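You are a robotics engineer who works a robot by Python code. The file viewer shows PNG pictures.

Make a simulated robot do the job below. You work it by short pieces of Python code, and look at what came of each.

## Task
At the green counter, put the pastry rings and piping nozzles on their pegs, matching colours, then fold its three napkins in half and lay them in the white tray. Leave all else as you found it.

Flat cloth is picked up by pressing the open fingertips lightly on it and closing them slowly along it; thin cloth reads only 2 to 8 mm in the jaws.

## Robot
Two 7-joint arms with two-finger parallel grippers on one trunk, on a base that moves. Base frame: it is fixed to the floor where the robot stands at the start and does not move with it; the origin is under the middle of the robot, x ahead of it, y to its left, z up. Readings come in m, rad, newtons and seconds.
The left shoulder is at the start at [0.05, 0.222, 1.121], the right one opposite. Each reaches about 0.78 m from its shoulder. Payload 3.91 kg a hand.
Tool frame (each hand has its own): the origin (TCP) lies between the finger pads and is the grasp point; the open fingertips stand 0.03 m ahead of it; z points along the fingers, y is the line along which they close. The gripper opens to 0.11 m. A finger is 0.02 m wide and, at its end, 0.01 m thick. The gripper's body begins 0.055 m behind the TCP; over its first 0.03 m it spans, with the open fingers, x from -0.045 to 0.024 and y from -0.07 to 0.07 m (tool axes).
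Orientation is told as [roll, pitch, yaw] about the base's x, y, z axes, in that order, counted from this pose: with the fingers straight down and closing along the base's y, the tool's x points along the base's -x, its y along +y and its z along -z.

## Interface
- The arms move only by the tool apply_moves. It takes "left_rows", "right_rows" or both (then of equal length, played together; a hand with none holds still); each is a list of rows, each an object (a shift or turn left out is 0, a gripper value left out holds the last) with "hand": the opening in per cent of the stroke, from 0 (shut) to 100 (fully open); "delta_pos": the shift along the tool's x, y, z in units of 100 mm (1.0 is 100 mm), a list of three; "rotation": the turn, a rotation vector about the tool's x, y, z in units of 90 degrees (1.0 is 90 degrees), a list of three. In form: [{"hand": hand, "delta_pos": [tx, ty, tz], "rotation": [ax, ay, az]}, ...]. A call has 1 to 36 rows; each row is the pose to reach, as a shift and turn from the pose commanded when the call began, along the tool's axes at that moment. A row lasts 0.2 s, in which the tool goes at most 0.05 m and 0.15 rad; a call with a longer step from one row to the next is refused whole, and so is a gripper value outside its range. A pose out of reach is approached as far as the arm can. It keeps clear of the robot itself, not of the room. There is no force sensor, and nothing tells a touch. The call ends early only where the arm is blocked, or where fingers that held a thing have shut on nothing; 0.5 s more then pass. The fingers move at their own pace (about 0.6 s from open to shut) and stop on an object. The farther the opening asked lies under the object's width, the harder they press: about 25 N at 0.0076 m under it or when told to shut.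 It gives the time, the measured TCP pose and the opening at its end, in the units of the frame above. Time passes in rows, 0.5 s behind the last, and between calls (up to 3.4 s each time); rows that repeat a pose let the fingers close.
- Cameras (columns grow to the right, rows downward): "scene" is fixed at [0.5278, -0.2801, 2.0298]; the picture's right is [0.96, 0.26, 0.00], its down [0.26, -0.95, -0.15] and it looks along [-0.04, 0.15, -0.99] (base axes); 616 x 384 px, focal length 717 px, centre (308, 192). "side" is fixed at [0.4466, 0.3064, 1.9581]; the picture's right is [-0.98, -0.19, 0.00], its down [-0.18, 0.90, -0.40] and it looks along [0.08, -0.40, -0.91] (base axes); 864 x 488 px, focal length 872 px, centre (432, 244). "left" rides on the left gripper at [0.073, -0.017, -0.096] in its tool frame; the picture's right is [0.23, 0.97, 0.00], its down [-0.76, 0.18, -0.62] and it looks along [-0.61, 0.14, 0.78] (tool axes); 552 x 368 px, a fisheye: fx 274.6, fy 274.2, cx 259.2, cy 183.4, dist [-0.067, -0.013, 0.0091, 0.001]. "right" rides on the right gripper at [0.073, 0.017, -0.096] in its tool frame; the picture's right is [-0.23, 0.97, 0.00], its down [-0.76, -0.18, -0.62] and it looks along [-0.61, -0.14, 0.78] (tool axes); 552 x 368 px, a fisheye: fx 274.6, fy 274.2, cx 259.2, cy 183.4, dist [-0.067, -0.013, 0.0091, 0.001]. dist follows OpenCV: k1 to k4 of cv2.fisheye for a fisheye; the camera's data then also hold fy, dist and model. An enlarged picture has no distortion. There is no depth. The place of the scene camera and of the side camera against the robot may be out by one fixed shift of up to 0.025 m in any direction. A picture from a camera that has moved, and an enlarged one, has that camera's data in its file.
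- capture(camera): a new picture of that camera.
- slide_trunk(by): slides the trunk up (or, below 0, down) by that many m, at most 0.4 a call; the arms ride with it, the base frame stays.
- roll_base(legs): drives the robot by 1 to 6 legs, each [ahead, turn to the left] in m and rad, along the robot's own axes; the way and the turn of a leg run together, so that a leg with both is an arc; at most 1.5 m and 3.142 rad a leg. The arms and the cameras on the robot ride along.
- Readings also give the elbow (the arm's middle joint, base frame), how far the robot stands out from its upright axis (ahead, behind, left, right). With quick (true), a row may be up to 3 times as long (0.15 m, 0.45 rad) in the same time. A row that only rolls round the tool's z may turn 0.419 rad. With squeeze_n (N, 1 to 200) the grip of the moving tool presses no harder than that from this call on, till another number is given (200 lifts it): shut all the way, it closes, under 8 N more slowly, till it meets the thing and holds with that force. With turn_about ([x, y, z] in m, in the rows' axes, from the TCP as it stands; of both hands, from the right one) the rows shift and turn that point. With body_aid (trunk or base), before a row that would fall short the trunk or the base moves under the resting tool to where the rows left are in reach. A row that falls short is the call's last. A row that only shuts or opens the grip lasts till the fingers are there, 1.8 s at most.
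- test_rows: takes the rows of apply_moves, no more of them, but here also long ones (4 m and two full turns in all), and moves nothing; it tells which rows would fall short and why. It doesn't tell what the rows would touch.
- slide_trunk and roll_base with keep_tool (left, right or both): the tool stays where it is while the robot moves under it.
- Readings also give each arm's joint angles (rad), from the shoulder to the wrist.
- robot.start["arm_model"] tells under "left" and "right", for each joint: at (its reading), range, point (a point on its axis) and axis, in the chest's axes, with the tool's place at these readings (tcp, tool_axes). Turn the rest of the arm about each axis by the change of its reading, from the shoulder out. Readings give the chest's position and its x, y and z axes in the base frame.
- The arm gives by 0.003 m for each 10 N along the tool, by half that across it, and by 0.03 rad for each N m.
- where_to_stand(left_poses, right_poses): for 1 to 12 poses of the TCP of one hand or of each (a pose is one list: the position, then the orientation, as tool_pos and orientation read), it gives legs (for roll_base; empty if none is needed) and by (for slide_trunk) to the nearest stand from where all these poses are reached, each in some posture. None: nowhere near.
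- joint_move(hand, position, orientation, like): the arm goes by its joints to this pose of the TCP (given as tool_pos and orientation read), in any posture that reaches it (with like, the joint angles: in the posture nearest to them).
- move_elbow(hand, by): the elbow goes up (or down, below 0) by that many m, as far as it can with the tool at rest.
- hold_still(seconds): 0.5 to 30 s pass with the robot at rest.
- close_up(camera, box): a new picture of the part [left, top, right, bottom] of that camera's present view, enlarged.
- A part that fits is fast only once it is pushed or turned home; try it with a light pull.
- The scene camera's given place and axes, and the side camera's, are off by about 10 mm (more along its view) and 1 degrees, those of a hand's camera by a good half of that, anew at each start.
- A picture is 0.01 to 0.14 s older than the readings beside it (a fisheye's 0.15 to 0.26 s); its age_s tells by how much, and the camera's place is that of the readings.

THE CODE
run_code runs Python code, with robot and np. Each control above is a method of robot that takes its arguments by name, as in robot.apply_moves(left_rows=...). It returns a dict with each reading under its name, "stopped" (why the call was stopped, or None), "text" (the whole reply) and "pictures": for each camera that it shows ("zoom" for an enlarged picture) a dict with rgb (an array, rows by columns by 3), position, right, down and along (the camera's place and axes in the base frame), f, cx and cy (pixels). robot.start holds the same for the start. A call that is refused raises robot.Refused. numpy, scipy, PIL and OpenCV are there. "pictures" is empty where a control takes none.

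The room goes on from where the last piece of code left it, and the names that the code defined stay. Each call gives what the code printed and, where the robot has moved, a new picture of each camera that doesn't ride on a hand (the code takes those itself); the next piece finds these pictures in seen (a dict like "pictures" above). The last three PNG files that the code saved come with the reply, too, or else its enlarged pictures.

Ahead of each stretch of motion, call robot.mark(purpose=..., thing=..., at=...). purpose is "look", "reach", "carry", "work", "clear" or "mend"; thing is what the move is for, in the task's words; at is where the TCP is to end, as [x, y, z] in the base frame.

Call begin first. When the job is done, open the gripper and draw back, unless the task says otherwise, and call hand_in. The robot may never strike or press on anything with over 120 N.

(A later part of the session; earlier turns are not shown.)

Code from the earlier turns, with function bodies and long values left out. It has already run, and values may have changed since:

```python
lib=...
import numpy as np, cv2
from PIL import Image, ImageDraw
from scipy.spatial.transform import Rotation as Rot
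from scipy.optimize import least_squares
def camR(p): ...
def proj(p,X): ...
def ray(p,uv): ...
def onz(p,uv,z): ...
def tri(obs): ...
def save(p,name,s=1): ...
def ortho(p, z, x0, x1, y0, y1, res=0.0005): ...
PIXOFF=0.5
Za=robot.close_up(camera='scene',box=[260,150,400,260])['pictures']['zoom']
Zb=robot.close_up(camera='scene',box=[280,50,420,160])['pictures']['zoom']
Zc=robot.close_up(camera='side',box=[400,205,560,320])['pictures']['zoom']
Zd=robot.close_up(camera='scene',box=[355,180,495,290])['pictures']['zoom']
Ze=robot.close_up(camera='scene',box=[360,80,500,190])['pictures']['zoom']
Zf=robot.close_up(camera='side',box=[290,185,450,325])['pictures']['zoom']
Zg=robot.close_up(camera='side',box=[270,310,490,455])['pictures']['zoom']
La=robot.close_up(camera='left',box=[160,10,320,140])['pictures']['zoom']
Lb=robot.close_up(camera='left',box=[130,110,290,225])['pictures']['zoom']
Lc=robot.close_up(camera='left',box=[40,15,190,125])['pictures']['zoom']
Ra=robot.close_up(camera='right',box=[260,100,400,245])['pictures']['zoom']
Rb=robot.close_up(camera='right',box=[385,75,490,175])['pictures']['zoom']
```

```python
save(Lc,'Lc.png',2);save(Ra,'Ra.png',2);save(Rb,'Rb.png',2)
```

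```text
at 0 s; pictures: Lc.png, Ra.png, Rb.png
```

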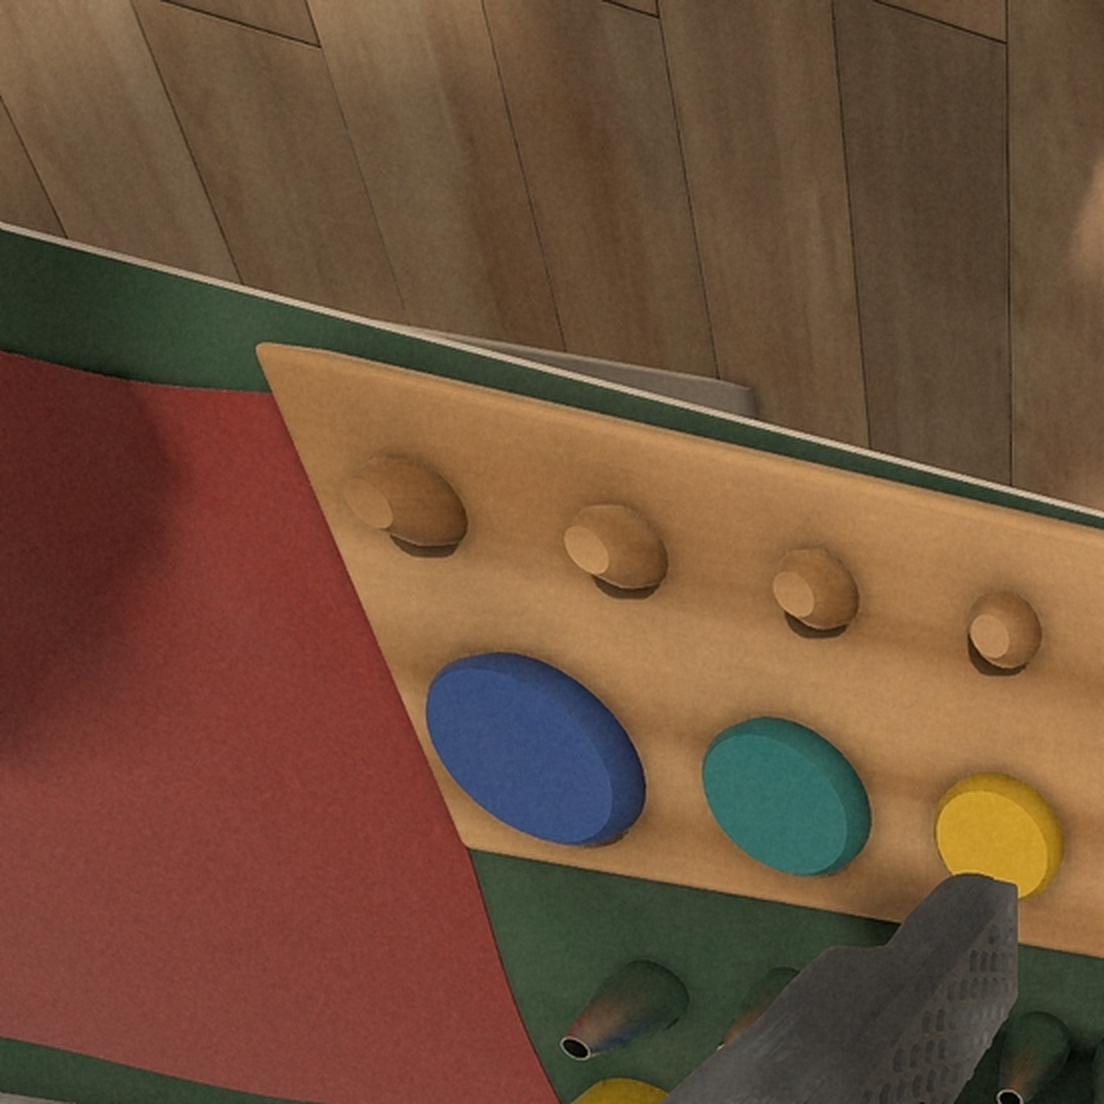

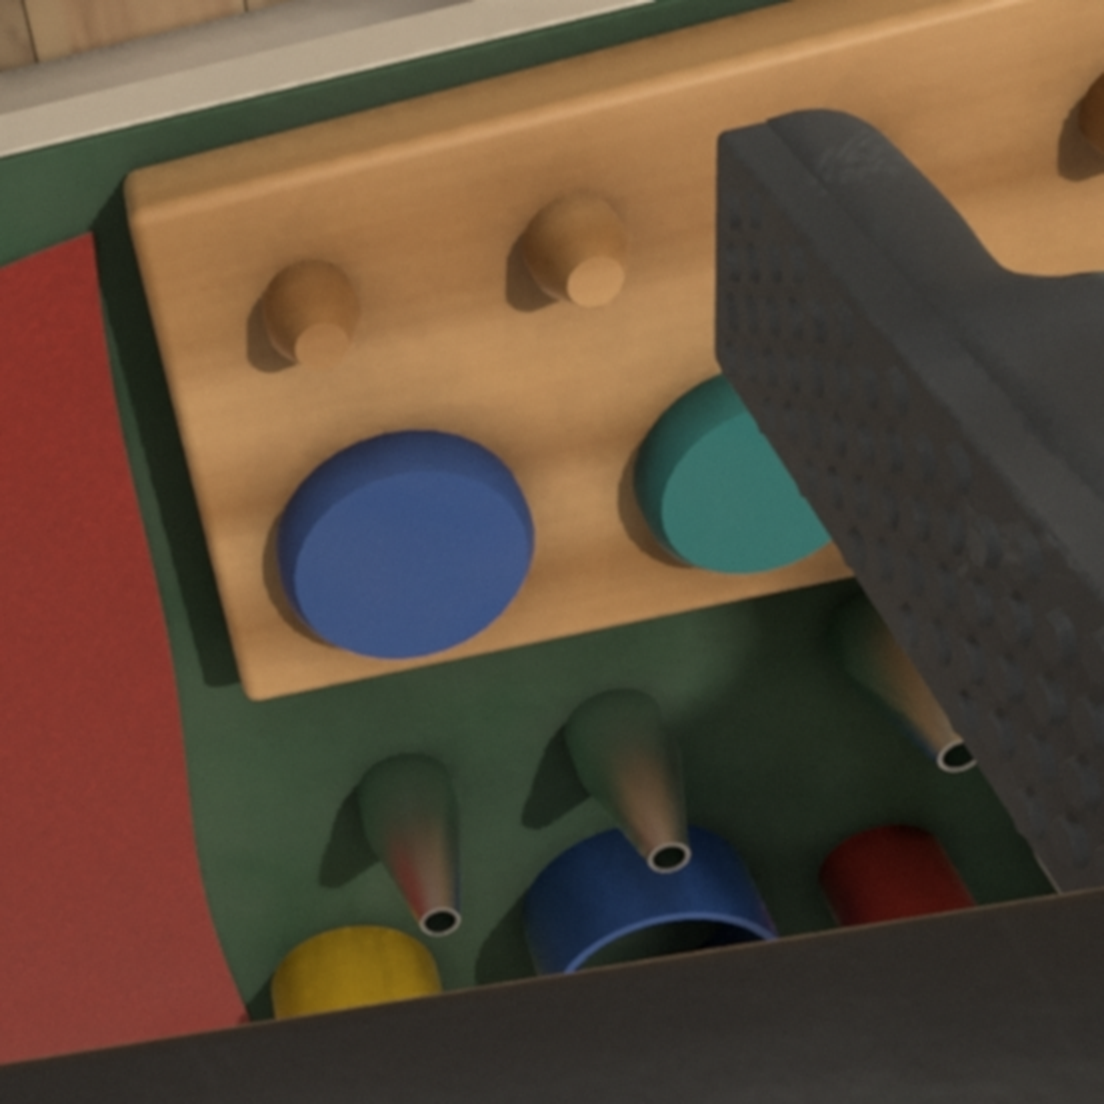

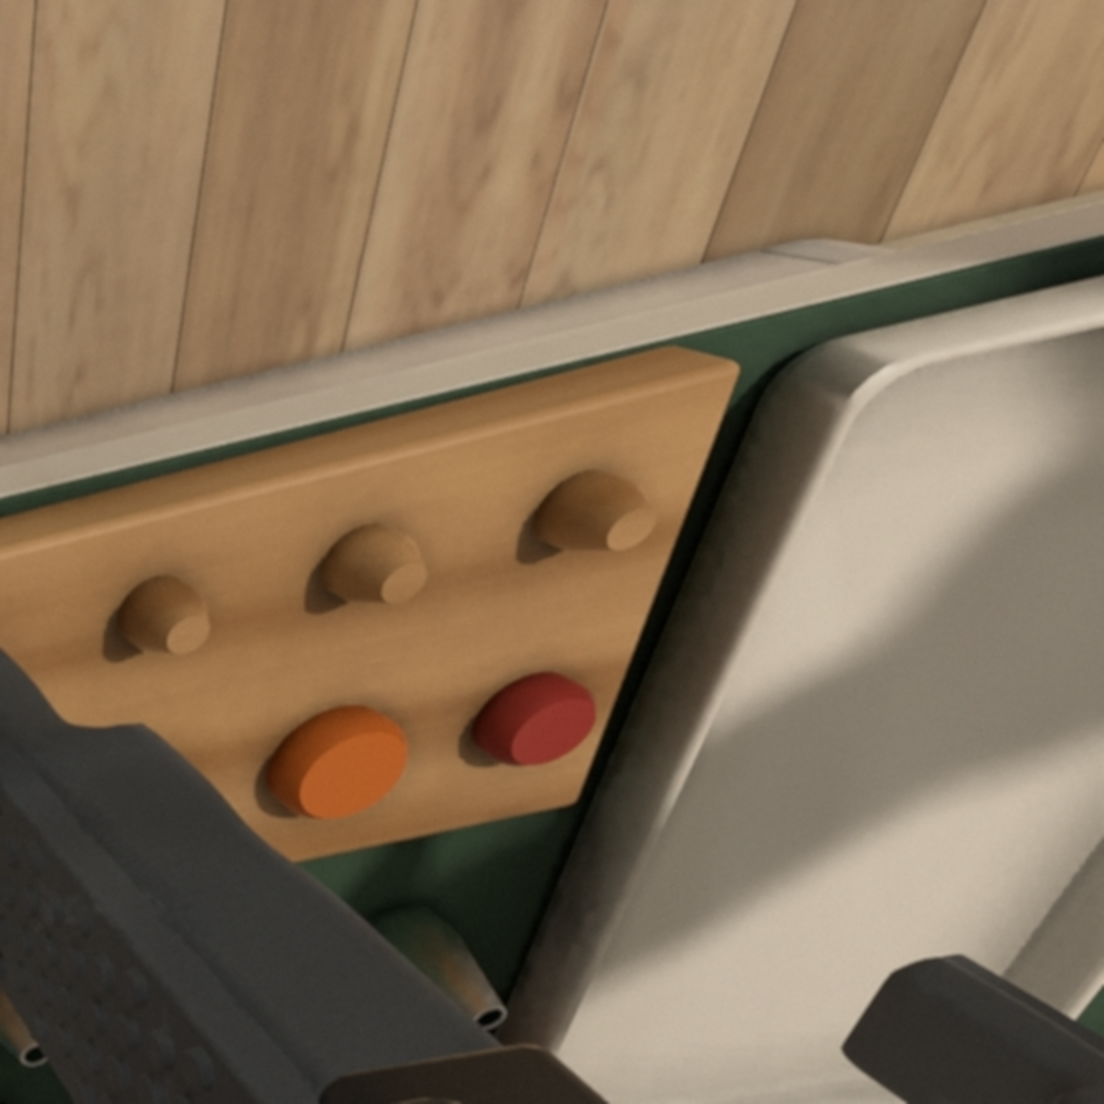

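```python
lib2='''
def toolR(rpy):
    return Rot.from_euler('xyz',rpy).as_matrix()@np.diag([-1.,1.,-1.])
def rpy_of(Rm):
    return Rot.from_matrix(Rm@np.diag([-1.,1.,-1.])).as_euler('xyz')
def corr(p,c):
    # c: 3 shifts (camera axes, m), 3 turns (camera axes, rad)
    q=dict(p); Rm=camR(p); q['position']=np.asarray(p['position'])+Rm@c[:3]
    R2=Rm@Rot.from_rotvec(c[3:6]).as_matrix()
    q['right'],q['down'],q['along']=R2[:,0],R2[:,1],R2[:,2]
    return q
'''
open('lib2.py','w').write(lib2); exec(lib2)
OBS=[]  # (camname, pic, pointname, uv, sigma_px)
def add(cam,pic,s,d,sig=0.7):
    for k,v in d.items(): OBS.append([cam,pic,k,np.array(v,float)/s,sig])
add('scene',Za,2,dict(P1=(270,493),P2=(324,284),P3=(378,77),pB=(535,514),pT=(609,218),N1=(931,645),N2=(954,413),N3=(955,136)))
add('scene',Zb,2,dict(P4=(291,572),P5=(345,371),pR=(645,223),pO=(595,424),pY=(536,656),N6=(1043,304),N5=(954,571),N4=(915,712)))
add('scene',Zd,2,dict(N2=(291,203),N1=(267,435),rB=(565,275),rY=(539,615)))
add('scene',Ze,2,dict(N6=(484,94),N5=(395,361),N4=(356,503),N3=(257,626),rO=(756,169),rT=(665,447),rR=(611,714)))
add('side',Zc,1.5,dict(N1=(115,125),N2=(105,358),N3=(124,649),pB=(552,243),P1=(840,228),P2=(811,446)))
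add('side',Zf,1.5,dict(rY=(541,114),rB=(527,390),rR=(460,619),N1=(785,207),N2=(777,398),N3=(792,638),pB=(1144,304)))
add('side',Zg,1.5,dict(N4=(653,100),N5=(624,231),N6=(551,492),rT=(372,207),rO=(289,474),pR=(936,560)))
add('left',La,2,dict(P4=(111,381),P5=(431,450),P6=(736,514),pO=(428,800),pR=(689,851),pY=(115,738)))
add('left',Lb,2,dict(N4=(277,549),N5=(465,582),N6=(811,657),pO=(599,118),pR=(899,175)))
add('left',Lc,2,dict(P1=(369,503),P2=(587,550),P3=(794,594),P4=(989,638),pB=(519,755),pT=(776,803),N1=(576,1047)))
add('right',Ra,2,dict(P1=(322,345),P2=(595,281),pB=(411,562),N1=(439,921),N2=(669,857),N3=(957,755)))
add('right',Rb,2,dict(P4=(187,635),P5=(404,583),P6=(630,530),pO=(352,775),pR=(552,731),N6=(490,1016),N5=(33,1053)))
CAMS=['scene','side','left','right']
def BA(OBS,level=True,verbose=True):
    names=sorted(set(o[2] for o in OBS))
    X0=[]
    for n in names:
        ob=[(o[1],o[3]) for o in OBS if o[2]==n]
        X0.append(tri(ob)[0])
    X0=np.array(X0); idx={n:i for i,n in enumerate(names)}
    sg={'scene':[.015,.015,.02,.015,.015,.015],'side':[.015,.015,.02,.015,.015,.015],'left':[.003,.003,.004,.007,.007,.007],'right':[.003,.003,.004,.007,.007,.007]}
    def f(x,det=False):
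        C={c:x[6*i:6*i+6] for i,c in enumerate(CAMS)}; X=x[24:].reshape(-1,3); r=[]; cache={}
        for cam,p,n,uv,s in OBS:
            if id(p) not in cache: cache[id(p)]=corr(p,C[cam])
            r.append((proj(cache[id(p)],X[idx[n]])-uv)/s)
        if det: return np.array(r)
        r=list(np.concatenate(r))
        for c in CAMS: r+=list(C[c]/sg[c])
        if level:
            for g in 'NPpr':
                z=np.array([X[idx[n],2] for n in names if n[0]==g]); r+=list((z-z.mean())/0.0003)
        return np.array(r)
    s=least_squares(f,np.r_[np.zeros(24),X0.ravel()],x_scale=0.001)
    C={c:s.x[6*i:6*i+6] for i,c in enumerate(CAMS)}; X=dict(zip(names,s.x[24:].reshape(-1,3)))
    cov=np.linalg.inv(s.jac.T@s.jac); sd=np.sqrt(np.diag(cov))
    if verbose:
        r=f(s.x,True); print('rms',np.sqrt((r**2).mean()),'max',np.abs(r).max())
        for c in CAMS: print(c,np.round(C[c][:3]*1000,1),np.round(np.degrees(C[c][3:]),2))
        for n in names: print(n,np.round(X[n],4),np.round(sd[24+3*idx[n]:27+3*idx[n]]*1000,1))
    return C,X
C,X=BA(OBS,False)
C,X=BA(OBS,True)
```

```text
rms 7.007587379174835 max 32.30261256609416
scene [-242.3 -425.3  218.6] [-22.49  12.43   0.5 ]
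side [303.8 -86.5 134.1] [ -7.02 -15.74   3.63]
left [-16.   -3.3  14.4] [4.28 2.25 2.04]
right [11.4 20.7  2. ] [7.89 0.18 1.37]
N1 [ 0.5803 -0.1471  0.8662] [4.4 2.9 5.3]
N2 [ 0.5659 -0.0957  0.8788] [4.2 2.7 5.1]
N3 [ 0.5452 -0.0378  0.8871] [3.9 2.6 5. ]
N4 [ 0.5715 -0.01    0.8561] [4.3 2.8 5.6]
N5 [0.5978 0.0165 0.7993] [4.7 3.  6.4]
N6 [0.5578 0.0861 0.8918] [4.1 3.2 5. ]
P1 [ 0.4269 -0.1459  0.8771] [3.  2.7 5. ]
P2 [ 0.4241 -0.0997  0.8819] [3.  2.5 4.9]
P3 [ 0.4216 -0.0516  0.8897] [3.  2.5 5. ]
P4 [ 0.4208 -0.008   0.8944] [2.9 2.5 4.7]
P5 [0.4184 0.0355 0.9017] [2.9 2.7 4.7]
P6 [0.4164 0.0771 0.9091] [2.9 3.  4.6]
pB [ 0.4842 -0.1366  0.8679] [3.4 2.8 5.2]
pO [0.4704 0.0393 0.8906] [3.3 2.8 4.9]
pR [0.4666 0.082  0.8968] [3.3 3.1 4.8]
pT [ 0.4802 -0.0719  0.8706] [3.4 2.6 5.3]
pY [ 0.4802 -0.0155  0.8634] [3.5 2.7 5.7]
rB [ 0.8836 -0.2027  0.3303] [ 52.8  23.1 114. ]
rO [ 1.0944  0.0745 -0.1318] [121.    8.3 262.7]
rR [ 0.8046 -0.0865  0.5067] [33.5 10.7 71.4]
rT [ 0.8382 -0.0116  0.4174] [42.1  8.5 91.3]
rY [ 1.5177 -0.6653 -0.95  ] [316.7 181.4 664.7]
rms 10.205940094630586 max 106.5860959209227
scene [ -4.6 -82.6 188.4] [-2.58 -1.81  0.26]
side [ 25.  -17.  175.3] [-2.1   0.39  0.6 ]
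left [-19.4   3.4 -23.5] [ 0.91 -0.51  1.11]
right [18.9 -4.7  5.8] [-1.55  4.53  1.44]
N1 [ 0.5385 -0.1284  0.9605] [3.8 2.5 4.1]
N2 [ 0.532  -0.0874  0.9612] [3.7 2.3 4.1]
N3 [ 0.5194 -0.0393  0.9616] [3.6 2.3 4. ]
N4 [ 0.5313 -0.0137  0.9592] [3.7 2.4 4.1]
N5 [0.535  0.0089 0.9502] [3.8 2.5 4.1]
N6 [0.5337 0.0667 0.9622] [3.8 2.8 4.1]
P1 [ 0.4178 -0.1345  0.9553] [2.9 2.4 4. ]
P2 [ 0.417  -0.0961  0.9549] [2.9 2.2 4. ]
P3 [ 0.4159 -0.0562  0.9553] [2.9 2.2 4. ]
P4 [ 0.4155 -0.0179  0.9546] [2.8 2.2 4. ]
P5 [0.4145 0.0215 0.9548] [2.9 2.4 4. ]
P6 [0.4131 0.061  0.9556] [2.9 2.7 4. ]
pB [ 0.4639 -0.1246  0.9517] [3.2 2.4 4.1]
pO [0.4603 0.0253 0.9526] [3.2 2.5 4.1]
pR [0.4593 0.0644 0.9534] [3.2 2.7 4.1]
pT [ 0.4626 -0.0695  0.9519] [3.2 2.2 4.1]
pY [ 0.4615 -0.0197  0.9515] [3.2 2.3 4.1]
rB [ 0.584  -0.0866  0.9437] [4.3 2.4 4.3]
rO [0.5877 0.069  0.9434] [4.4 2.9 4.3]
rR [ 0.5865 -0.0368  0.9437] [4.3 2.4 4.3]
rT [0.5839 0.0139 0.9436] [4.3 2.6 4.3]
rY [ 0.5946 -0.147   0.9434] [4.4 2.7 4.3]
at 0 s; pictures: none, as the robot has not moved
```

```python
for o in OBS:
    if o[1] is Rb and o[2]=='N5': o[2]='N3'
C,X=BA(OBS,False)
C,X=BA(OBS,True)
```

```text
rms 0.5596347110526253 max 1.9604738050764225
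scene [ 6.4 -9.2  7.6] [-0.28 -0.52 -0.98]
side [ 1.2 10.7 -1.7] [-0.28 -0.78  0.31]
left [-1.2  2.   0.9] [-0.01 -0.21  0.02]
right [-0.6 -1.9 -1.5] [0.24 0.21 0.14]
N1 [ 0.602  -0.1569  0.8844] [4.2 2.9 4.6]
N2 [ 0.5928 -0.1042  0.8845] [4.1 2.7 4.5]
N3 [ 0.5757 -0.0423  0.8836] [4.  2.7 4.5]
N4 [ 0.5902 -0.0077  0.8838] [4.1 2.7 4.5]
N5 [0.5899 0.0273 0.8837] [4.1 2.9 4.5]
N6 [0.593  0.0952 0.8832] [4.2 3.2 4.6]
P1 [ 0.4472 -0.1652  0.8773] [3.1 2.8 4.5]
P2 [ 0.4452 -0.1151  0.8774] [3.1 2.6 4.5]
P3 [ 0.4433 -0.065   0.8771] [3.1 2.5 4.5]
P4 [ 0.4415 -0.015   0.8772] [3.  2.6 4.5]
P5 [0.4396 0.0352 0.8772] [3.1 2.7 4.5]
P6 [0.4376 0.0851 0.8769] [3.1 3.  4.6]
pB [ 0.5065 -0.1529  0.8715] [3.5 2.8 4.6]
pO [0.4994 0.0407 0.8711] [3.4 2.8 4.6]
pR [0.4976 0.0911 0.8711] [3.5 3.1 4.7]
pT [ 0.5036 -0.0811  0.8713] [3.4 2.6 4.6]
pY [ 0.5014 -0.017   0.8701] [3.4 2.6 4.6]
rB [ 0.6589 -0.1003  0.8692] [4.7 2.9 4.8]
rO [0.6605 0.1002 0.8685] [4.8 3.4 4.9]
rR [ 0.6612 -0.0362  0.869 ] [4.8 2.9 4.8]
rT [0.657  0.0291 0.8681] [4.7 3.  4.8]
rY [ 0.6735 -0.1778  0.87  ] [4.9 3.2 4.9]
rms 0.5825829561652592 max 2.130227107919934
scene [ 5.7 -7.7  8.3] [-0.15 -0.49 -0.98]
side [ 0.   6.3 -1.3] [-0.55 -0.71  0.28]
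left [-1.1  2.2  0.5] [ 0.   -0.06  0.12]
right [-0.5 -2.3 -1.1] [0.29 0.36 0.23]
N1 [ 0.6016 -0.1559  0.8841] [4.2 2.7 4.5]
N2 [ 0.5925 -0.1032  0.8842] [4.1 2.5 4.5]
N3 [ 0.5753 -0.0413  0.8839] [4.  2.4 4.5]
N4 [ 0.5898 -0.0068  0.884 ] [4.1 2.5 4.5]
N5 [0.5895 0.0282 0.884 ] [4.1 2.6 4.5]
N6 [0.5925 0.0961 0.8839] [4.2 3.  4.5]
P1 [ 0.4468 -0.1642  0.8773] [3.1 2.5 4.5]
P2 [ 0.4449 -0.1141  0.8774] [3.1 2.3 4.5]
P3 [ 0.443  -0.064   0.8774] [3.  2.2 4.5]
P4 [ 0.4412 -0.0141  0.8774] [3.  2.3 4.5]
P5 [0.4393 0.036  0.8775] [3.  2.5 4.5]
P6 [0.4373 0.086  0.8774] [3.1 2.8 4.5]
pB [ 0.5061 -0.1518  0.8714] [3.5 2.5 4.6]
pO [0.4991 0.0416 0.8714] [3.4 2.5 4.6]
pR [0.4972 0.092  0.8715] [3.4 2.9 4.6]
pT [ 0.5033 -0.0802  0.8714] [3.4 2.3 4.6]
pY [ 0.5009 -0.0159  0.8712] [3.4 2.3 4.6]
rB [ 0.6585 -0.0993  0.8689] [4.7 2.6 4.7]
rO [0.66   0.1011 0.8689] [4.8 3.2 4.7]
rR [ 0.6607 -0.0352  0.8689] [4.7 2.6 4.7]
rT [0.6564 0.0301 0.8688] [4.7 2.8 4.7]
rY [ 0.6732 -0.1767  0.869 ] [4.9 2.9 4.7]
at 0 s; pictures: none, as the robot has not moved
```

```python
def cs(p): return corr(p,C['scene'])
def cd(p): return corr(p,C['side'])
def cl(p): return corr(p,C['left'])
def cr(p): return corr(p,C['right'])
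def circ(c,r,n=180):
    a=np.linspace(0,2*np.pi,n,endpoint=False); return np.stack([c[0]+r*np.cos(a),c[1]+r*np.sin(a),np.full(n,c[2])],1)
def fit_rz(xy,items,z0,r0,fixz=False):
    # items: (pic,scale,{'l':u,'r':u,'t':v,'b':v})
    def f(q):
        z=z0 if fixz else q[0]
        out=[]
        for p,s,d in items:
            uv=proj(p,circ([xy[0],xy[1],z],q[1],360))*s
            e={'l':uv[:,0].min(),'r':uv[:,0].max(),'t':uv[:,1].min(),'b':uv[:,1].max()}
            out+=[e[k]-v for k,v in d.items()]
        if fixz: out.append(q[0]-z0)
        return out
    s=least_squares(f,[z0,r0],x_scale=1e-3); return 'z %.4f dia %.4f'%(s.x[0],2*s.x[1]),np.round(s.fun,1)
print('N1 base',fit_rz(X['N1'],[(cd(Zf),1.5,dict(l=746,r=837,b=321)),(cr(Ra),2,dict(t=755,l=359))],0.84,0.012))
print('N2 base',fit_rz(X['N2'],[(cd(Zc),1.5,dict(l=56,r=170,b=491)),(cr(Ra),2,dict(t=689,l=566))],0.84,0.012))
print('N5 base',fit_rz(X['N5'],[(cd(Zg),1.5,dict(l=586,r=682,b=325)),(cl(Lb),2,dict(t=408,r=566))],0.84,0.012))
print('N tip',fit_rz(X['N1'],[(cd(Zc),1.5,dict(l=94,r=137,t=106,b=145))],X['N1'][2],0.004,True))
print('P1 base',fit_rz(X['P1'],[(cd(Zc),1.5,dict(l=793,r=879,b=301)),(cr(Ra),2,dict(t=259,l=263,r=359))],0.86,0.01))
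print('P6 base',fit_rz(X['P6'],[(cl(La),2,dict(l=682,r=787,t=435)),(cr(Rb),2,dict(t=470,l=535))],0.86,0.01))
print('P top',fit_rz(X['P1'],[(cd(Zc),1.5,dict(l=817,r=864,t=207,b=250))],X['P1'][2],0.004,True))
print('pB top',fit_rz(X['pB'],[(cd(Zc),1.5,dict(l=439,r=666,t=138,b=348))],X['pB'][2],0.02,True))
print('pB base',fit_rz(X['pB'],[(cd(Zc),1.5,dict(l=427,r=676,b=380)),(cr(Ra),2,dict(t=431)),(cs(Za),2,dict(l=420,r=650,b=637))],0.86,0.02))
print('pR top',fit_rz(X['pR'],[(cl(La),2,dict(l=640,r=739,t=799,b=903))],X['pR'][2],0.02,True))
print('pR base',fit_rz(X['pR'],[(cl(La),2,dict(l=629,r=756,t=765)),(cs(Zb),2,dict(l=591,r=697,b=291))],0.86,0.02))
print('pO base',fit_rz(X['pO'],[(cl(La),2,dict(l=347,r=519,t=696)),(cs(Zb),2,dict(l=527,r=662,b=505))],0.86,0.02))
print('pY base',fit_rz(X['pY'],[(cl(La),2,dict(r=238,t=615)),(cs(Zb),2,dict(l=454,r=619,b=748))],0.86,0.02))
print('pT base',fit_rz(X['pT'],[(cl(Lc),2,dict(r=871,t=717)),(cs(Za),2,dict(l=511,r=708,b=325))],0.86,0.02))
print('rY top',fit_rz(X['rY'],[(cd(Zf),1.5,dict(l=453,r=629,t=36,b=193)),(cs(Zd),2,dict(l=438,r=641,t=513,b=716))],X['rY'][2],0.02,True))
print('rY in',fit_rz(X['rY'],[(cd(Zf),1.5,dict(l=461,r=620,t=43,b=185)),(cs(Zd),2,dict(l=448,r=631,t=523,b=706))],X['rY'][2],0.02,True))
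print('rY base',fit_rz(X['rY'],[(cd(Zf),1.5,dict(r=637,b=243)),(cs(Zd),2,dict(l=422))],0.84,0.02))
print('rB top',fit_rz(X['rB'],[(cd(Zf),1.5,dict(l=410,r=644,t=282,b=498)),(cs(Zd),2,dict(l=434,r=696,t=145,b=405))],X['rB'][2],0.02,True))
print('rB in',fit_rz(X['rB'],[(cs(Zd),2,dict(l=444,r=686,t=155,b=395))],X['rB'][2],0.02,True))
print('rR top',fit_rz(X['rR'],[(cd(Zf),1.5,dict(l=396,r=525,t=559,b=679))],X['rR'][2],0.02,True))
print('rR base',fit_rz(X['rR'],[(cd(Zf),1.5,dict(r=535,b=717)),(cl(Lb),2,dict(t=605,r=279))],0.84,0.02))
print('rO top',fit_rz(X['rO'],[(cd(Zg),1.5,dict(l=210,r=368,t=397,b=552))],X['rO'][2],0.02,True))
print('rO base',fit_rz(X['rO'],[(cd(Zg),1.5,dict(r=382,b=578)),(cl(Lb),2,dict(t=695))],0.84,0.02))
print('rT top',fit_rz(X['rT'],[(cd(Zg),1.5,dict(l=267,r=477,t=106,b=308))],X['rT'][2],0.02,True))
zt=0.839
# wall foot
for p,s,uv in [(cs(Zd),2,(673,760)),(cs(Zd),2,(862,5)),(cs(Ze),2,(972,120)),(cd(Zf),1.5,(435,5)),(cd(Zg),1.5,(78,600))]:
    print('wall',onz(p,np.array(uv)/s,zt))
for p,s,uv in [(cs(Za),2,(62,765)),(cs(Za),2,(283,5)),(cd(Zc),1.5,(1025,3))]:
    print('front edge',onz(p,np.array(uv)/s,zt))
```

```text
N1 base ('z 0.8394 dia 0.0243', array([ 2.4,  2.2, -2.9, -0.8, -2.1]))
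N2 base ('z 0.8394 dia 0.0247', array([ 2.9,  3. , -1.8,  0.1, -1.8]))
N5 base ('z 0.8403 dia 0.0251', array([ 2.2,  2.3, -0.4,  0.6,  0.7]))
N tip ('z 0.8841 dia 0.0091', array([-0.5, -0.6, -0.8, -0.7,  0. ]))
P1 base ('z 0.8607 dia 0.0187', array([-2.5, -1.3, -2.2, -0.2, -1.9, -1.3]))
P6 base ('z 0.8608 dia 0.0181', array([-0.7, -1.3, -0.5, -0.6,  0.5]))
P top ('z 0.8773 dia 0.0099', array([-1. , -1.1, -0.6, -0.6,  0. ]))
pB top ('z 0.8714 dia 0.0484', array([-0. ,  0.8,  1.4,  0.5,  0. ]))
pB base ('z 0.8616 dia 0.0537', array([-0.5,  1.3, -2.4, -2. , -2.7, -2.2, -1.9]))
pR top ('z 0.8715 dia 0.0199', array([-1.7,  2.5,  0.4, -4.1,  0. ]))
pR base ('z 0.8605 dia 0.0254', array([-2.8, -2. , -0.5, -1.7, -2. , -1.3]))
pO base ('z 0.8623 dia 0.0330', array([ 1.5,  1. , -0.3, -4.1, -0.7, -3.2]))
pY base ('z 0.8620 dia 0.0395', array([-2.2, -2.6, -4.7, -3. , -2.5]))
pT base ('z 0.8615 dia 0.0464', array([-1.1, -2.7, -3.2, -2.9, -1.9]))
rY top ('z 0.8690 dia 0.0464', array([ 0.1, -0.8, -0.1,  0.9, -0.8, -1.2,  1. ,  1.3,  0. ]))
rY in ('z 0.8690 dia 0.0419', array([ 0.6, -0.3,  0.5,  1.1, -0.9, -1.1,  0.9,  1.4,  0. ]))
rY base ('z 0.8367 dia 0.0458', array([-0., -0., -0.]))
rB top ('z 0.8689 dia 0.0605', array([-0.3, -0. ,  0.6,  1.6,  0.2, -0.5,  0.7,  0.3,  0. ]))
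rB in ('z 0.8689 dia 0.0560', array([-0.1, -0.3,  0.4,  0.6,  0. ]))
rR top ('z 0.8689 dia 0.0324', array([-0.3, -1.3, -0.2,  0.9,  0. ]))
rR base ('z 0.8388 dia 0.0322', array([ 0.5,  0.1, -0.2, -0.7]))
rO top ('z 0.8689 dia 0.0393', array([ 0.6, -0.3, -0.3,  0.5,  0. ]))
rO base ('z 0.8381 dia 0.0390', array([ 0.5, -0.5, -0.1]))
rT top ('z 0.8688 dia 0.0536', array([-0. , -0.6,  0.2,  0.8,  0. ]))
wall [ 0.71590257 -0.19799689  0.839     ]
wall [ 0.71312817 -0.01198608  0.839     ]
wall [0.71066649 0.13743571 0.839     ]
wall [ 0.71573151 -0.21724448  0.839     ]
wall [0.71066481 0.13689106 0.839     ]
front edge [ 0.41534279 -0.23658583  0.839     ]
front edge [ 0.41282233 -0.0466645   0.839     ]
front edge [ 0.41497666 -0.2428509   0.839     ]
at 0 s; pictures: none, as the robot has not moved
```

```python
st=robot.start
def pose(r,h): return np.array(r[h+'_tool_pos'],float), toolR(r[h+'_orientation'])
pl,Rl=pose(st,'left'); pr,Rr=pose(st,'right')
for nm,pic,cf,(p0,R0_),sy in [('La',La,cl,(pl,Rl),-1),('Lb',Lb,cl,(pl,Rl),-1),('Ra',Ra,cr,(pr,Rr),1)]:
    for sx in (1,-1):
        Q=p0+R0_@np.array([sx*0.01,sy*0.055,0.03])
        print(nm,sx,'nominal',np.round(proj(pic,Q)*2),'corr',np.round(proj(cf(pic),Q)*2))
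Lf=robot.close_up(camera='left',box=[340,130,450,250])['pictures']['zoom']
Lg=robot.close_up(camera='left',box=[50,90,190,215])['pictures']['zoom']
Rf=robot.close_up(camera='right',box=[80,145,190,270])['pictures']['zoom']
for nm,pic,cf,(p0,R0_),sy in [('Lf',Lf,cl,(pl,Rl),1),('Lg',Lg,cl,(pl,Rl),-1),('Rf',Rf,cr,(pr,Rr),-1)]:
    for sx in (1,-1):
        Q=p0+R0_@np.array([sx*0.01,sy*0.055,0.03])
        print(nm,sx,'nominal',np.round(proj(pic,Q)*2),'corr',np.round(proj(cf(pic),Q)*2))
save(Lf,'Lf.png',2);save(Lg,'Lg.png',2);save(Rf,'Rf.png',2)
```

```text
La 1 nominal [122. 868.] corr [134. 842.]
La -1 nominal [ 124. 1061.] corr [ 135. 1039.]
Lb 1 nominal [251. 195.] corr [263. 165.]
Lb -1 nominal [252. 416.] corr [265. 390.]
Ra 1 nominal [705. 121.] corr [691. 164.]
Ra -1 nominal [703. 357.] corr [690. 394.]
Lf 1 nominal [149. 282.] corr [167. 251.]
Lf -1 nominal [ 42. 473.] corr [ 59. 446.]
Lg 1 nominal [937. 411.] corr [947. 388.]
Lg -1 nominal [939. 580.] corr [948. 560.]
Rf 1 nominal [864.  96.] corr [861. 138.]
Rf -1 nominal [973. 294.] corr [970. 333.]
at 0 s; pictures: Lf.png, Lg.png, Rf.png
```

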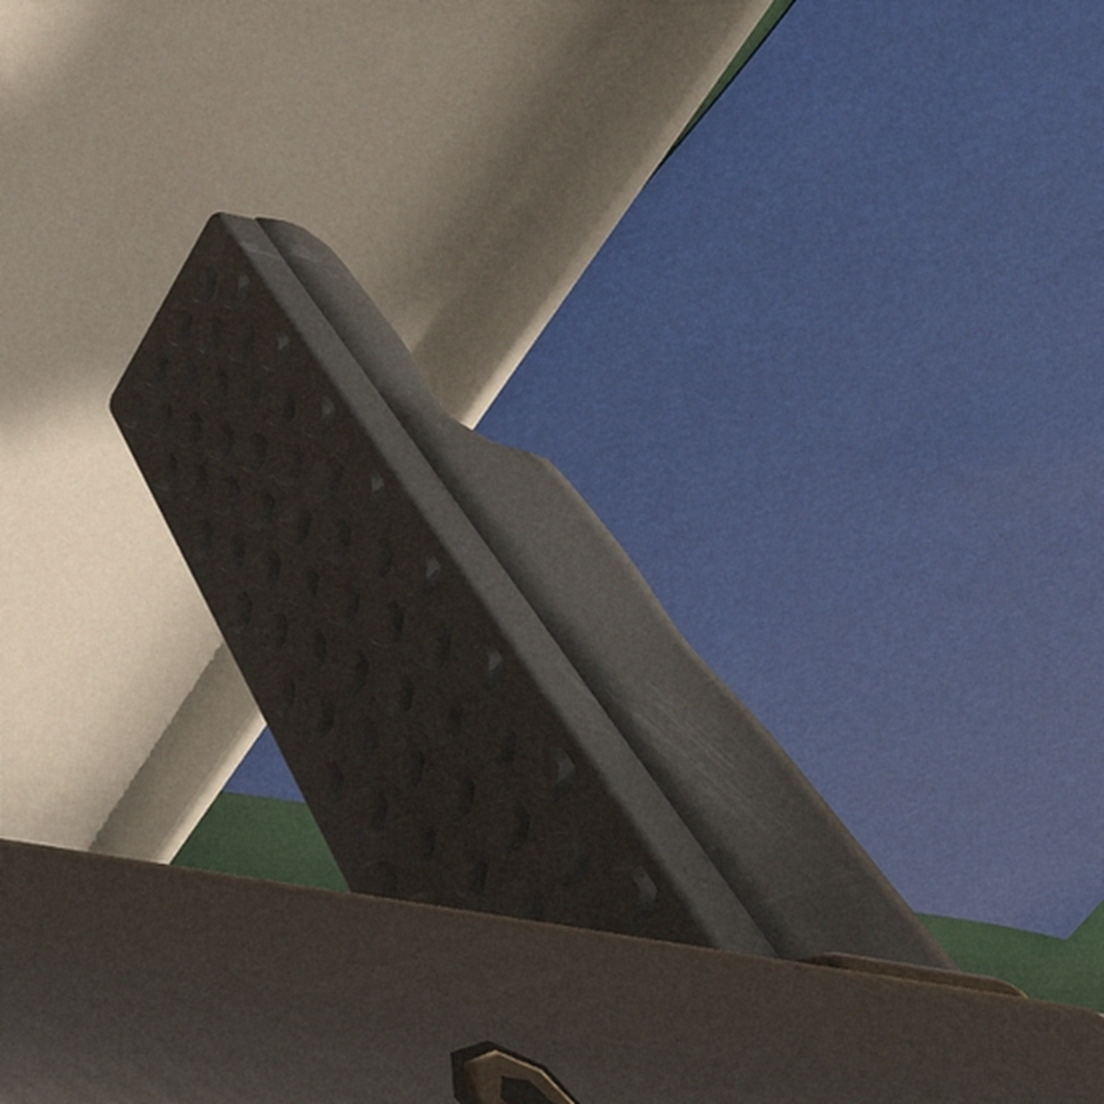

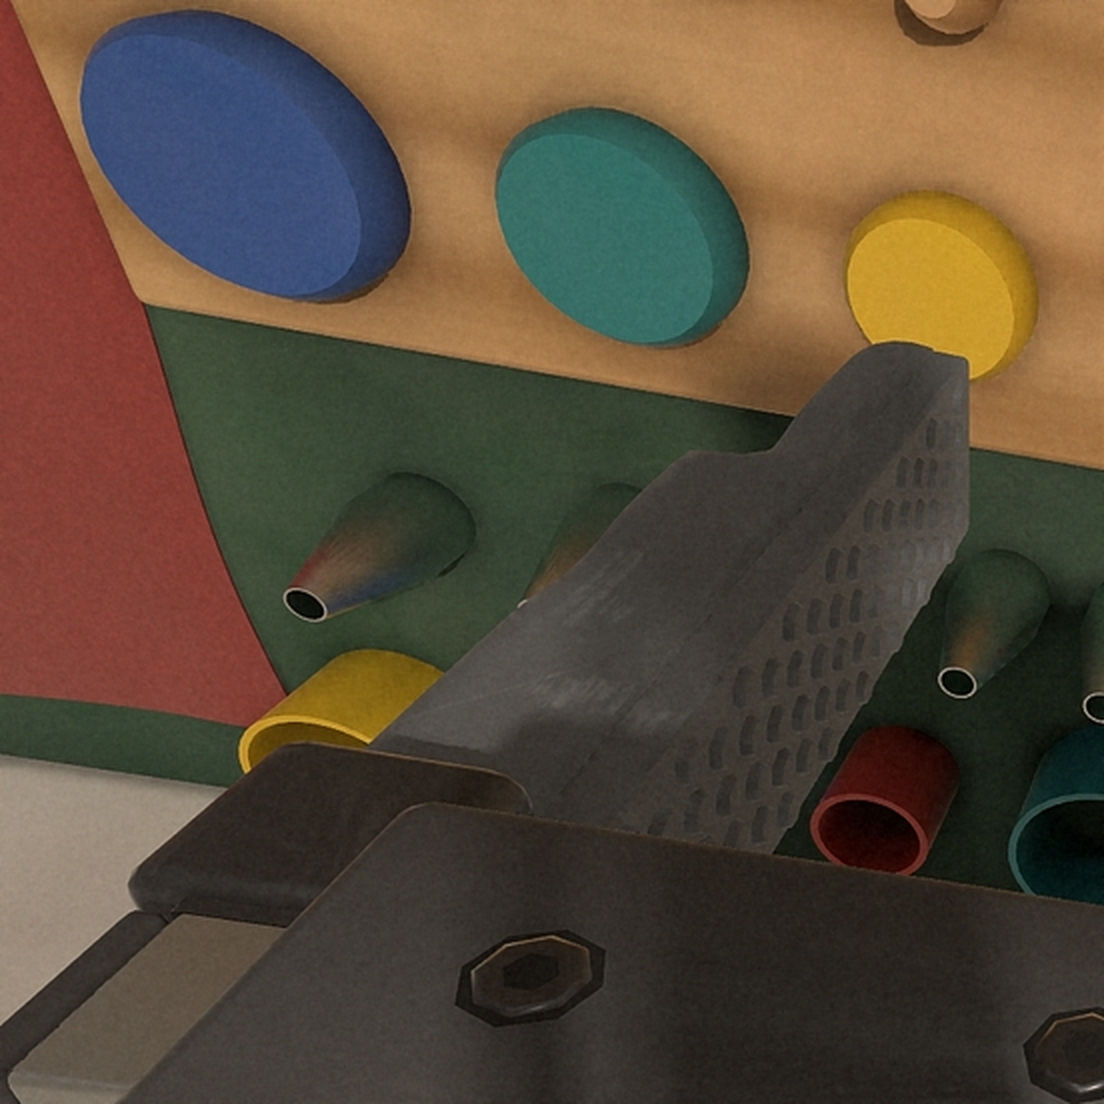

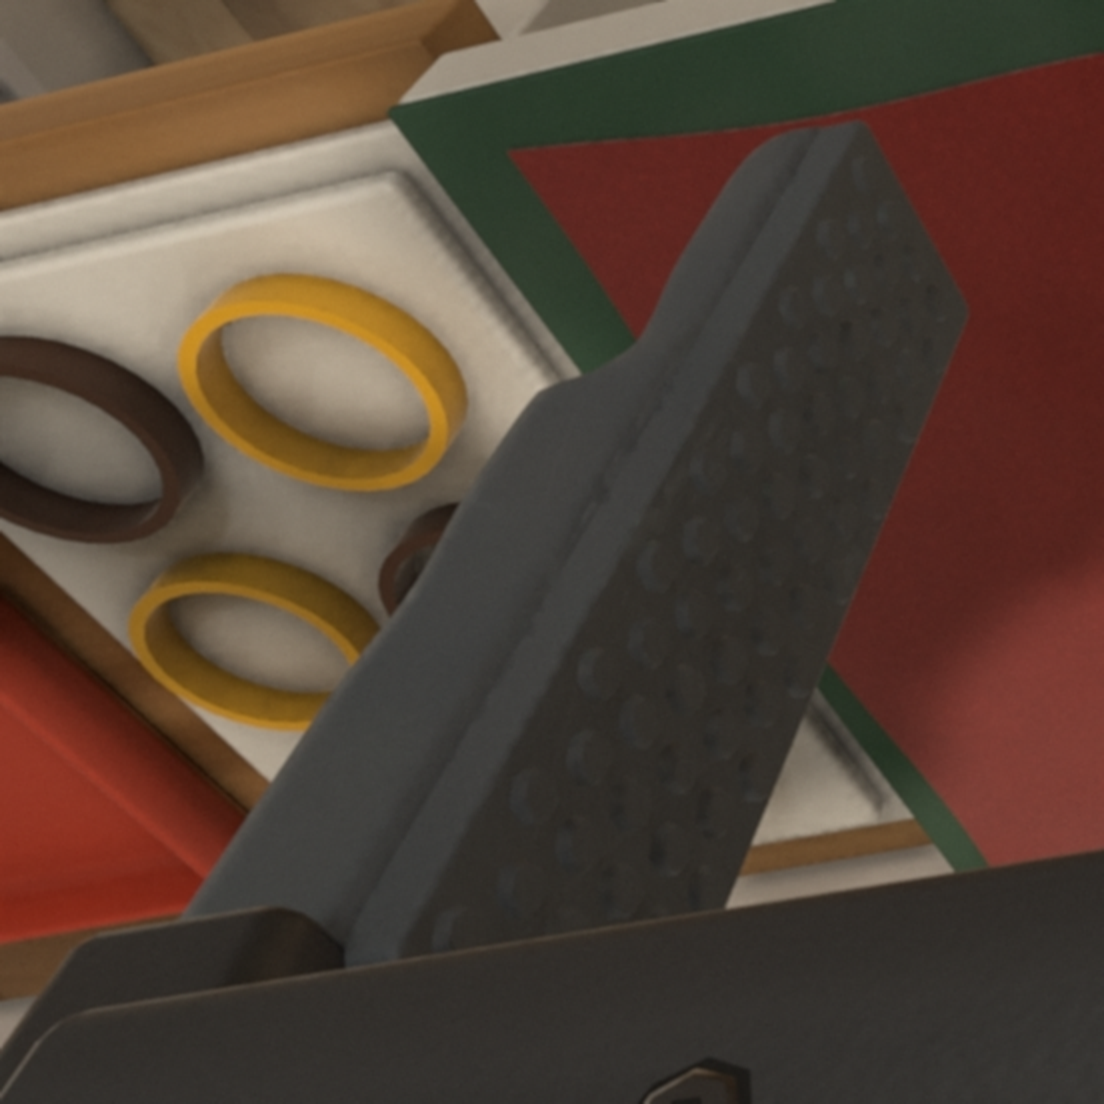

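```python
FOBS=[] # cam, pic, (p,R), sx, sy, halfopen, uv
def addf(cam,pic,ps,s,items,ho=0.055):
    for sx,sy,uv in items: FOBS.append((cam,pic,ps,sx,sy,ho,np.array(uv,float)/s))
addf('left',La,(pl,Rl),2,[(1,-1,(157,806)),(-1,-1,(158,1001))])
addf('left',Lg,(pl,Rl),2,[(1,-1,(968,357)),(-1,-1,(969,526))])
addf('left',Lf,(pl,Rl),2,[(1,1,(217,211)),(-1,1,(109,406))])
addf('right',Ra,(pr,Rr),2,[(1,1,(718,132)),(-1,1,(715,358))])
addf('right',Rf,(pr,Rr),2,[(1,-1,(862,120)),(-1,-1,(970,311))])
def BA(OBS,verbose=True,x0=None,pose_sd=0.0006):
    names=sorted(set(o[2] for o in OBS))
    X0=np.array([X[n] if n in X else tri([(o[1],o[3]) for o in OBS if o[2]==n])[0] for n in names]); idx={n:i for i,n in enumerate(names)}
    sg={'scene':[.015,.015,.02,.015,.015,.015],'side':[.015,.015,.02,.015,.015,.015],'left':[.004,.004,.005,.008,.008,.008],'right':[.004,.004,.005,.008,.008,.008]}
    # each hand pose has a small error of its own
    keys=sorted(set((o[0],tuple(np.round(o[1]['position'],4))) for o in OBS if o[0] in('left','right'))); kid={k:i for i,k in enumerate(keys)}
    groups={}
    for cam,p,n,uv,s in OBS: groups.setdefault(id(p),[cam,p,[],[],[]]); g=groups[id(p)]; g[2].append(idx[n]); g[3].append(uv); g[4].append(s)
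    nk=len(keys); o0=27+6*nk
    def f(x,det=False):
        Cc={c:x[6*i:6*i+6] for i,c in enumerate(CAMS)}; fg=x[24:27]; E=x[27:o0].reshape(-1,6); XX=x[o0:].reshape(-1,3); r=[]
        for cam,p,ii,uv,s in groups.values():
            c=Cc[cam]
            if cam in('left','right'): c=c+E[kid[(cam,tuple(np.round(p['position'],4)))]]
            r.append((proj(corr(p,c),XX[ii])-np.array(uv))/np.array(s)[:,None])
        r=np.concatenate(r); rf=[]
        for cam,p,(p0,R0_),sx,sy,ho,uv in FOBS:
            Q=p0+R0_@np.array([sx*(0.01+fg[0]),sy*(ho+fg[1]),0.03+fg[2]])
            rf.append((proj(corr(p,Cc[cam]),Q)-uv)/1.2)
        if det: return r,np.array(rf)
        r=list(r.ravel())+list(np.ravel(rf))+list(fg/np.array([.001,.0005,.001]))+list((E/np.array([pose_sd]*3+[.0015]*3)).ravel())
        for c in CAMS: r+=list(Cc[c]/sg[c])
        for g in 'NPpr':
            z=np.array([XX[idx[n],2] for n in names if n[0]==g and len(n)==2]); r+=list((z-z.mean())/0.0003)
        return np.array(r)
    s=least_squares(f,np.r_[np.concatenate([C[c] for c in CAMS]),np.zeros(3+6*nk),X0.ravel()],x_scale=0.001,loss='soft_l1',f_scale=2.0)
    Cc={c:s.x[6*i:6*i+6] for i,c in enumerate(CAMS)}; XX=dict(zip(names,s.x[o0:].reshape(-1,3)))
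    sd=np.sqrt(np.diag(np.linalg.inv(s.jac.T@s.jac)))
    if verbose:
        r,rf=f(s.x,True); print('rms',np.sqrt((r**2).mean()).round(2),'max',np.abs(r).max().round(2),'fingers',np.abs(rf).max().round(2),'fg',np.round(s.x[24:27]*1000,2))
        for c in CAMS: print(c,np.round(Cc[c][:3]*1000,1),np.round(np.degrees(Cc[c][3:]),2))
        for k in keys: print(k[0],np.round(s.x[27+6*kid[k]:33+6*kid[k]]*1000,1))
        for n in names: print(n,np.round(XX[n],4),np.round(sd[o0+3*idx[n]:o0+3+3*idx[n]]*1000,1))
    return Cc,XX
C,X=BA(OBS)
q=cl(Lg)
for uv in [(968,357),(932,348),(895,342),(866,347),(810,400),(772,450),(690,451),(600,550),(370,740)]:
    d=Rl.T@ray(q,np.array(uv)/2); o=Rl.T@(q['position']-pl); print(uv,np.round(o+d*(0.01-o[0])/d[0],4))
```

```text
rms 0.59 max 2.36 fingers 0.6 fg [-0.41  0.09 -0.02]
scene [ 5.  -5.2  8.6] [-0.17 -0.31 -0.76]
side [-2.3  3.6  0.5] [-0.54 -0.74  0.55]
left [-3.8  5.1  2.7] [-0.07 -0.24  0.29]
right [-1.3 -0.9  1.4] [0.11 0.28 0.49]
left [ 0.  -0.1  0.   0.1  0.   0.5]
right [-0.   0.1 -0.  -0.   0.2 -0. ]
N1 [ 0.6049 -0.1585  0.8845] [1.7 0.8 2.3]
N2 [ 0.5959 -0.1058  0.8846] [1.6 0.7 2.2]
N3 [ 0.5791 -0.0439  0.8843] [1.6 0.6 2.2]
N4 [ 0.5937 -0.0094  0.8845] [1.6 0.7 2.2]
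N5 [0.5936 0.0255 0.8845] [1.6 0.7 2.2]
N6 [0.5969 0.0934 0.8844] [1.7 0.9 2.2]
P1 [ 0.4501 -0.1661  0.8774] [1.3 0.7 2.1]
P2 [ 0.4485 -0.1161  0.8775] [1.2 0.6 2.1]
P3 [ 0.4468 -0.066   0.8775] [1.2 0.6 2.1]
P4 [ 0.4452 -0.0161  0.8775] [1.2 0.6 2.1]
P5 [0.4435 0.034  0.8775] [1.2 0.7 2.1]
P6 [0.4418 0.0839 0.8775] [1.2 0.8 2.1]
pB [ 0.5095 -0.154   0.8717] [1.4 0.7 2.2]
pO [0.5033 0.0394 0.8717] [1.4 0.7 2.2]
pR [0.5017 0.0897 0.8718] [1.4 0.9 2.2]
pT [ 0.5069 -0.0824  0.8717] [1.4 0.6 2.2]
pY [ 0.5048 -0.0182  0.8715] [1.4 0.6 2.2]
rB [ 0.662  -0.1021  0.8695] [1.9 0.8 2.5]
rO [0.6644 0.0982 0.8695] [1.9 1.  2.5]
rR [ 0.6645 -0.0381  0.8695] [1.9 0.8 2.5]
rT [0.6605 0.0272 0.8695] [1.9 0.8 2.5]
rY [ 0.6763 -0.1796  0.8696] [2.  0.9 2.5]
(968, 357) [ 0.01   -0.0548  0.0291]
(932, 348) [ 0.01   -0.0584  0.0294]
(895, 342) [ 0.01   -0.0617  0.029 ]
(866, 347) [ 0.01   -0.0636  0.0265]
(810, 400) [ 0.01   -0.0641  0.0136]
(772, 450) [ 0.01   -0.0634  0.0036]
(690, 451) [ 0.01   -0.0686  0.0009]
(600, 550) [ 0.01   -0.0678 -0.0149]
(370, 740) [ 0.01   -0.0693 -0.0374]
at 0 s; pictures: none, as the robot has not moved
```

```python
lib3='''
from scipy.spatial.transform import Slerp
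def RT(yaw,tilt,roll=0):
    return Rot.from_euler('z',yaw,degrees=True).as_matrix()@Rot.from_euler('y',-tilt,degrees=True).as_matrix()@Rot.from_euler('x',roll,degrees=True).as_matrix()@np.diag([-1.,1.,-1.])
def pose(r,h): return np.array(r[h+'_tool_pos'],float), toolR(r[h+'_orientation'])
def W(p,R,w=None,v=0.04,b=0.03):
    # waypoint: TCP place, axes, opening (m), step per row on the way to it, blend radius at it
    return dict(p=np.array(p,float),R=R,w=w,v=v,b=b)
def dense(p0,R0,w0,wps,wmax=0.135):
    P=[np.array(p0)]+[w['p'] for w in wps]; Rs=[R0]+[w['R'] for w in wps]; Ws=[w0]
    for w in wps: Ws.append(Ws[-1] if w['w'] is None else w['w'])
    n=len(wps); L=[np.linalg.norm(P[i+1]-P[i]) for i in range(n)]
    sl=Slerp(np.arange(n+1),Rot.from_matrix(np.array(Rs)))
    u=np.linspace(0,n,200*n+1); pts=np.stack([np.interp(u,np.arange(n+1),np.array(P)[:,k]) for k in range(3)],1)
    for i in range(1,n):
        if L[i-1]<1e-6 or L[i]<1e-6: continue
        b=wps[i-1]['b']; a=min(b/L[i-1],0.5); c=min(b/L[i],0.5)
        if b<=0: continue
        A=P[i]+(P[i-1]-P[i])*a; B=P[i]+(P[i+1]-P[i])*c
        m=(u>=i-a)&(u<=i+c); t=np.where(u[m]<i,0.5*(u[m]-(i-a))/a,0.5+0.5*(u[m]-i)/c)[:,None]
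        pts[m]=(1-t)**2*A+2*t*(1-t)*P[i]+t**2*B
    rs=sl(u); ws=np.interp(u,np.arange(n+1),Ws)
    seg=np.minimum(((u[1:]+u[:-1])/2).astype(int),n-1); v=np.array([w['v'] for w in wps])[seg]
    dp=np.linalg.norm(np.diff(pts,axis=0),axis=1); da=(rs[:-1].inv()*rs[1:]).magnitude()
    s=np.r_[0,np.cumsum(dp)]
    # ease in and out, and limit the change of speed
    acc=0.02; v=np.minimum(v,np.sqrt(2*acc*(s[1:]+0.002))); v=np.minimum(v,np.sqrt(2*0.012*(s[-1]-s[:-1]+0.0008)))
    for i in range(len(v)-2,-1,-1): v[i]=min(v[i],np.sqrt(v[i+1]**2+2*acc*dp[i]))
    for i in range(1,len(v)): v[i]=min(v[i],np.sqrt(v[i-1]**2+2*acc*dp[i]))
    dt=np.maximum(np.maximum(dp/v,da/wmax),np.abs(np.diff(ws))/0.04)+1e-9
    return np.r_[0,np.cumsum(dt)],u,pts,sl,ws
def sample(D,N):
    T,u,pts,sl,ws=D; t=np.linspace(0,T[-1],N+1)[1:]; uu=np.clip(np.interp(t,T,u),0,u[-1])
    return [(np.array([np.interp(x,u,pts[:,k]) for k in range(3)]),sl(x).as_matrix(),np.interp(x,u,ws)) for x in uu]
def torows(p0,R0,seq,grip=True):
    rows=[]
    for p,R,w in seq:
        r={'delta_pos':[float(x) for x in R0.T@(p-p0)/0.1],'rotation':[float(x) for x in Rot.from_matrix(R0.T@R).as_rotvec()/(np.pi/2)]}
        if grip and w is not None: r['hand']=float(np.clip(w/0.11*100,0,100))
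        rows.append(r)
    return rows
class St: pass
S=St()
def upd(r):
    S.r=r; S.pose={h:pose(r,h) for h in('left','right')}; S.w={h:r[h+'_width'] for h in('left','right')}
def plan(moves,base=None):
    Ds={}; B={}
    for h,wps in moves.items():
        B[h]=base[h] if base and h in base else S.pose[h]
        Ds[h]=dense(B[h][0],B[h][1],S.cw[h],wps)
    N=int(np.ceil(max(D[0][-1] for D in Ds.values())-1e-6))
    return {h:sample(D,max(N,1)) for h,D in Ds.items()},B
def show(r,hs=('left','right')):
    for h in hs:
        print(h,'t',r['t'],'pos',r[h+'_tool_pos'],'rpy',np.round(np.degrees(r[h+'_orientation']),1),'w',r[h+'_width'],'q',r[h+'_joint angles'],'elbow',r[h+'_elbow'])
    if r['stopped']: print('STOPPED',r['stopped'])
def go(moves,base=None,tail=None,test=False,**kw):
    seqs,B=plan(moves,base)
    if tail:
        for h in seqs:
            p,R,w=seqs[h][-1]; seqs[h]+= [(p,R,x) for x in tail[h]]
    args={h+'_rows':torows(B[h][0],B[h][1],seqs[h]) for h in seqs}
    if test:
        r=robot.test_rows(**args); print(len(list(args.values())[0]),'rows:',r['text']); return r
    r=robot.apply_moves(**args,**kw); upd(r)
    for h in seqs:
        S.cw[h]=seqs[h][-1][2]; S.cmd[h]=(seqs[h][-1][0],seqs[h][-1][1])
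        print(h,len(seqs[h]),'rows; off by mm',np.round((S.pose[h][0]-S.cmd[h][0])*1000,1),'deg',np.round(np.degrees(Rot.from_matrix(S.pose[h][1]@S.cmd[h][1].T).as_rotvec()),2))
    show(r,list(seqs)); return r
def tcpG(G,R,d=0.02): return np.array(G,float)-R[:,2]*d
UP=np.array([0,0,1.])
'''
open('lib3.py','w').write(lib3); exec(lib3)
upd(robot.start); S.cw={'left':0.11,'right':0.11}; S.cmd=dict(S.pose)
ZT=X['rB'][2]-0.030; ZB=ZT+0.0215
for z in (0.84,0.855,0.865,0.87,0.875):
    print(z,[np.round(onz(p,np.array(uv)/s,z)[:2],4) for p,s,uv in [(cs(Ze),2,(627,0)),(cs(Ze),2,(900,73)),(cd(Zg),1.5,(720,730)),(cd(Zg),1.5,(300,651)),(cl(Lb),2,(920,908)),(cl(Lb),2,(1000,635))]])
def testposes(h,lst):
    p0,R0=S.pose[h]
    r=robot.test_rows(**{h+'_rows':torows(p0,R0,[(p,R,None) for p,R in lst])}); print(r['text'])
Ra_=RT(0,22); Rt_=RT(-5,25)
def G(n,z): return np.array([X[n][0],X[n][1],z])
testposes('left',[(tcpG(G('rO',ZT+.08),Ra_),Ra_),(tcpG(G('rO',ZT+.021),Ra_),Ra_),(tcpG(G('rO',ZT+.09),Ra_),Ra_),(tcpG(G('pO',ZB+.021),Ra_),Ra_),(tcpG(G('rT',ZT+.08),Rt_),Rt_),(tcpG(G('rT',ZT+.021),Rt_),Rt_),(tcpG(G('rT',ZT+.09),Rt_),Rt_),(tcpG(G('pT',ZB+.021),RT(-20,25)),RT(-20,25))])
```

```text
0.84 [array([0.6268, 0.1401]), array([0.6954, 0.1408]), array([0.5483, 0.1351]), array([0.6566, 0.1357]), array([0.7074, 0.1415]), array([0.6158, 0.1388])]
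0.855 [array([0.6256, 0.1349]), array([0.6933, 0.1355]), array([0.547 , 0.1374]), array([0.6538, 0.138 ]), array([0.692 , 0.1378]), array([0.6048, 0.1353])]
0.865 [array([0.6248, 0.1314]), array([0.6919, 0.132 ]), array([0.5461, 0.139 ]), array([0.6519, 0.1396]), array([0.6817, 0.1354]), array([0.5975, 0.1329])]
0.87 [array([0.6244, 0.1297]), array([0.6912, 0.1303]), array([0.5456, 0.1398]), array([0.651 , 0.1403]), array([0.6765, 0.1341]), array([0.5938, 0.1317])]
0.875 [array([0.624 , 0.1279]), array([0.6905, 0.1285]), array([0.5452, 0.1406]), array([0.65  , 0.1411]), array([0.6714, 0.1329]), array([0.5902, 0.1305])]
every row is in reach
at 0 s; pictures: scene, side
```

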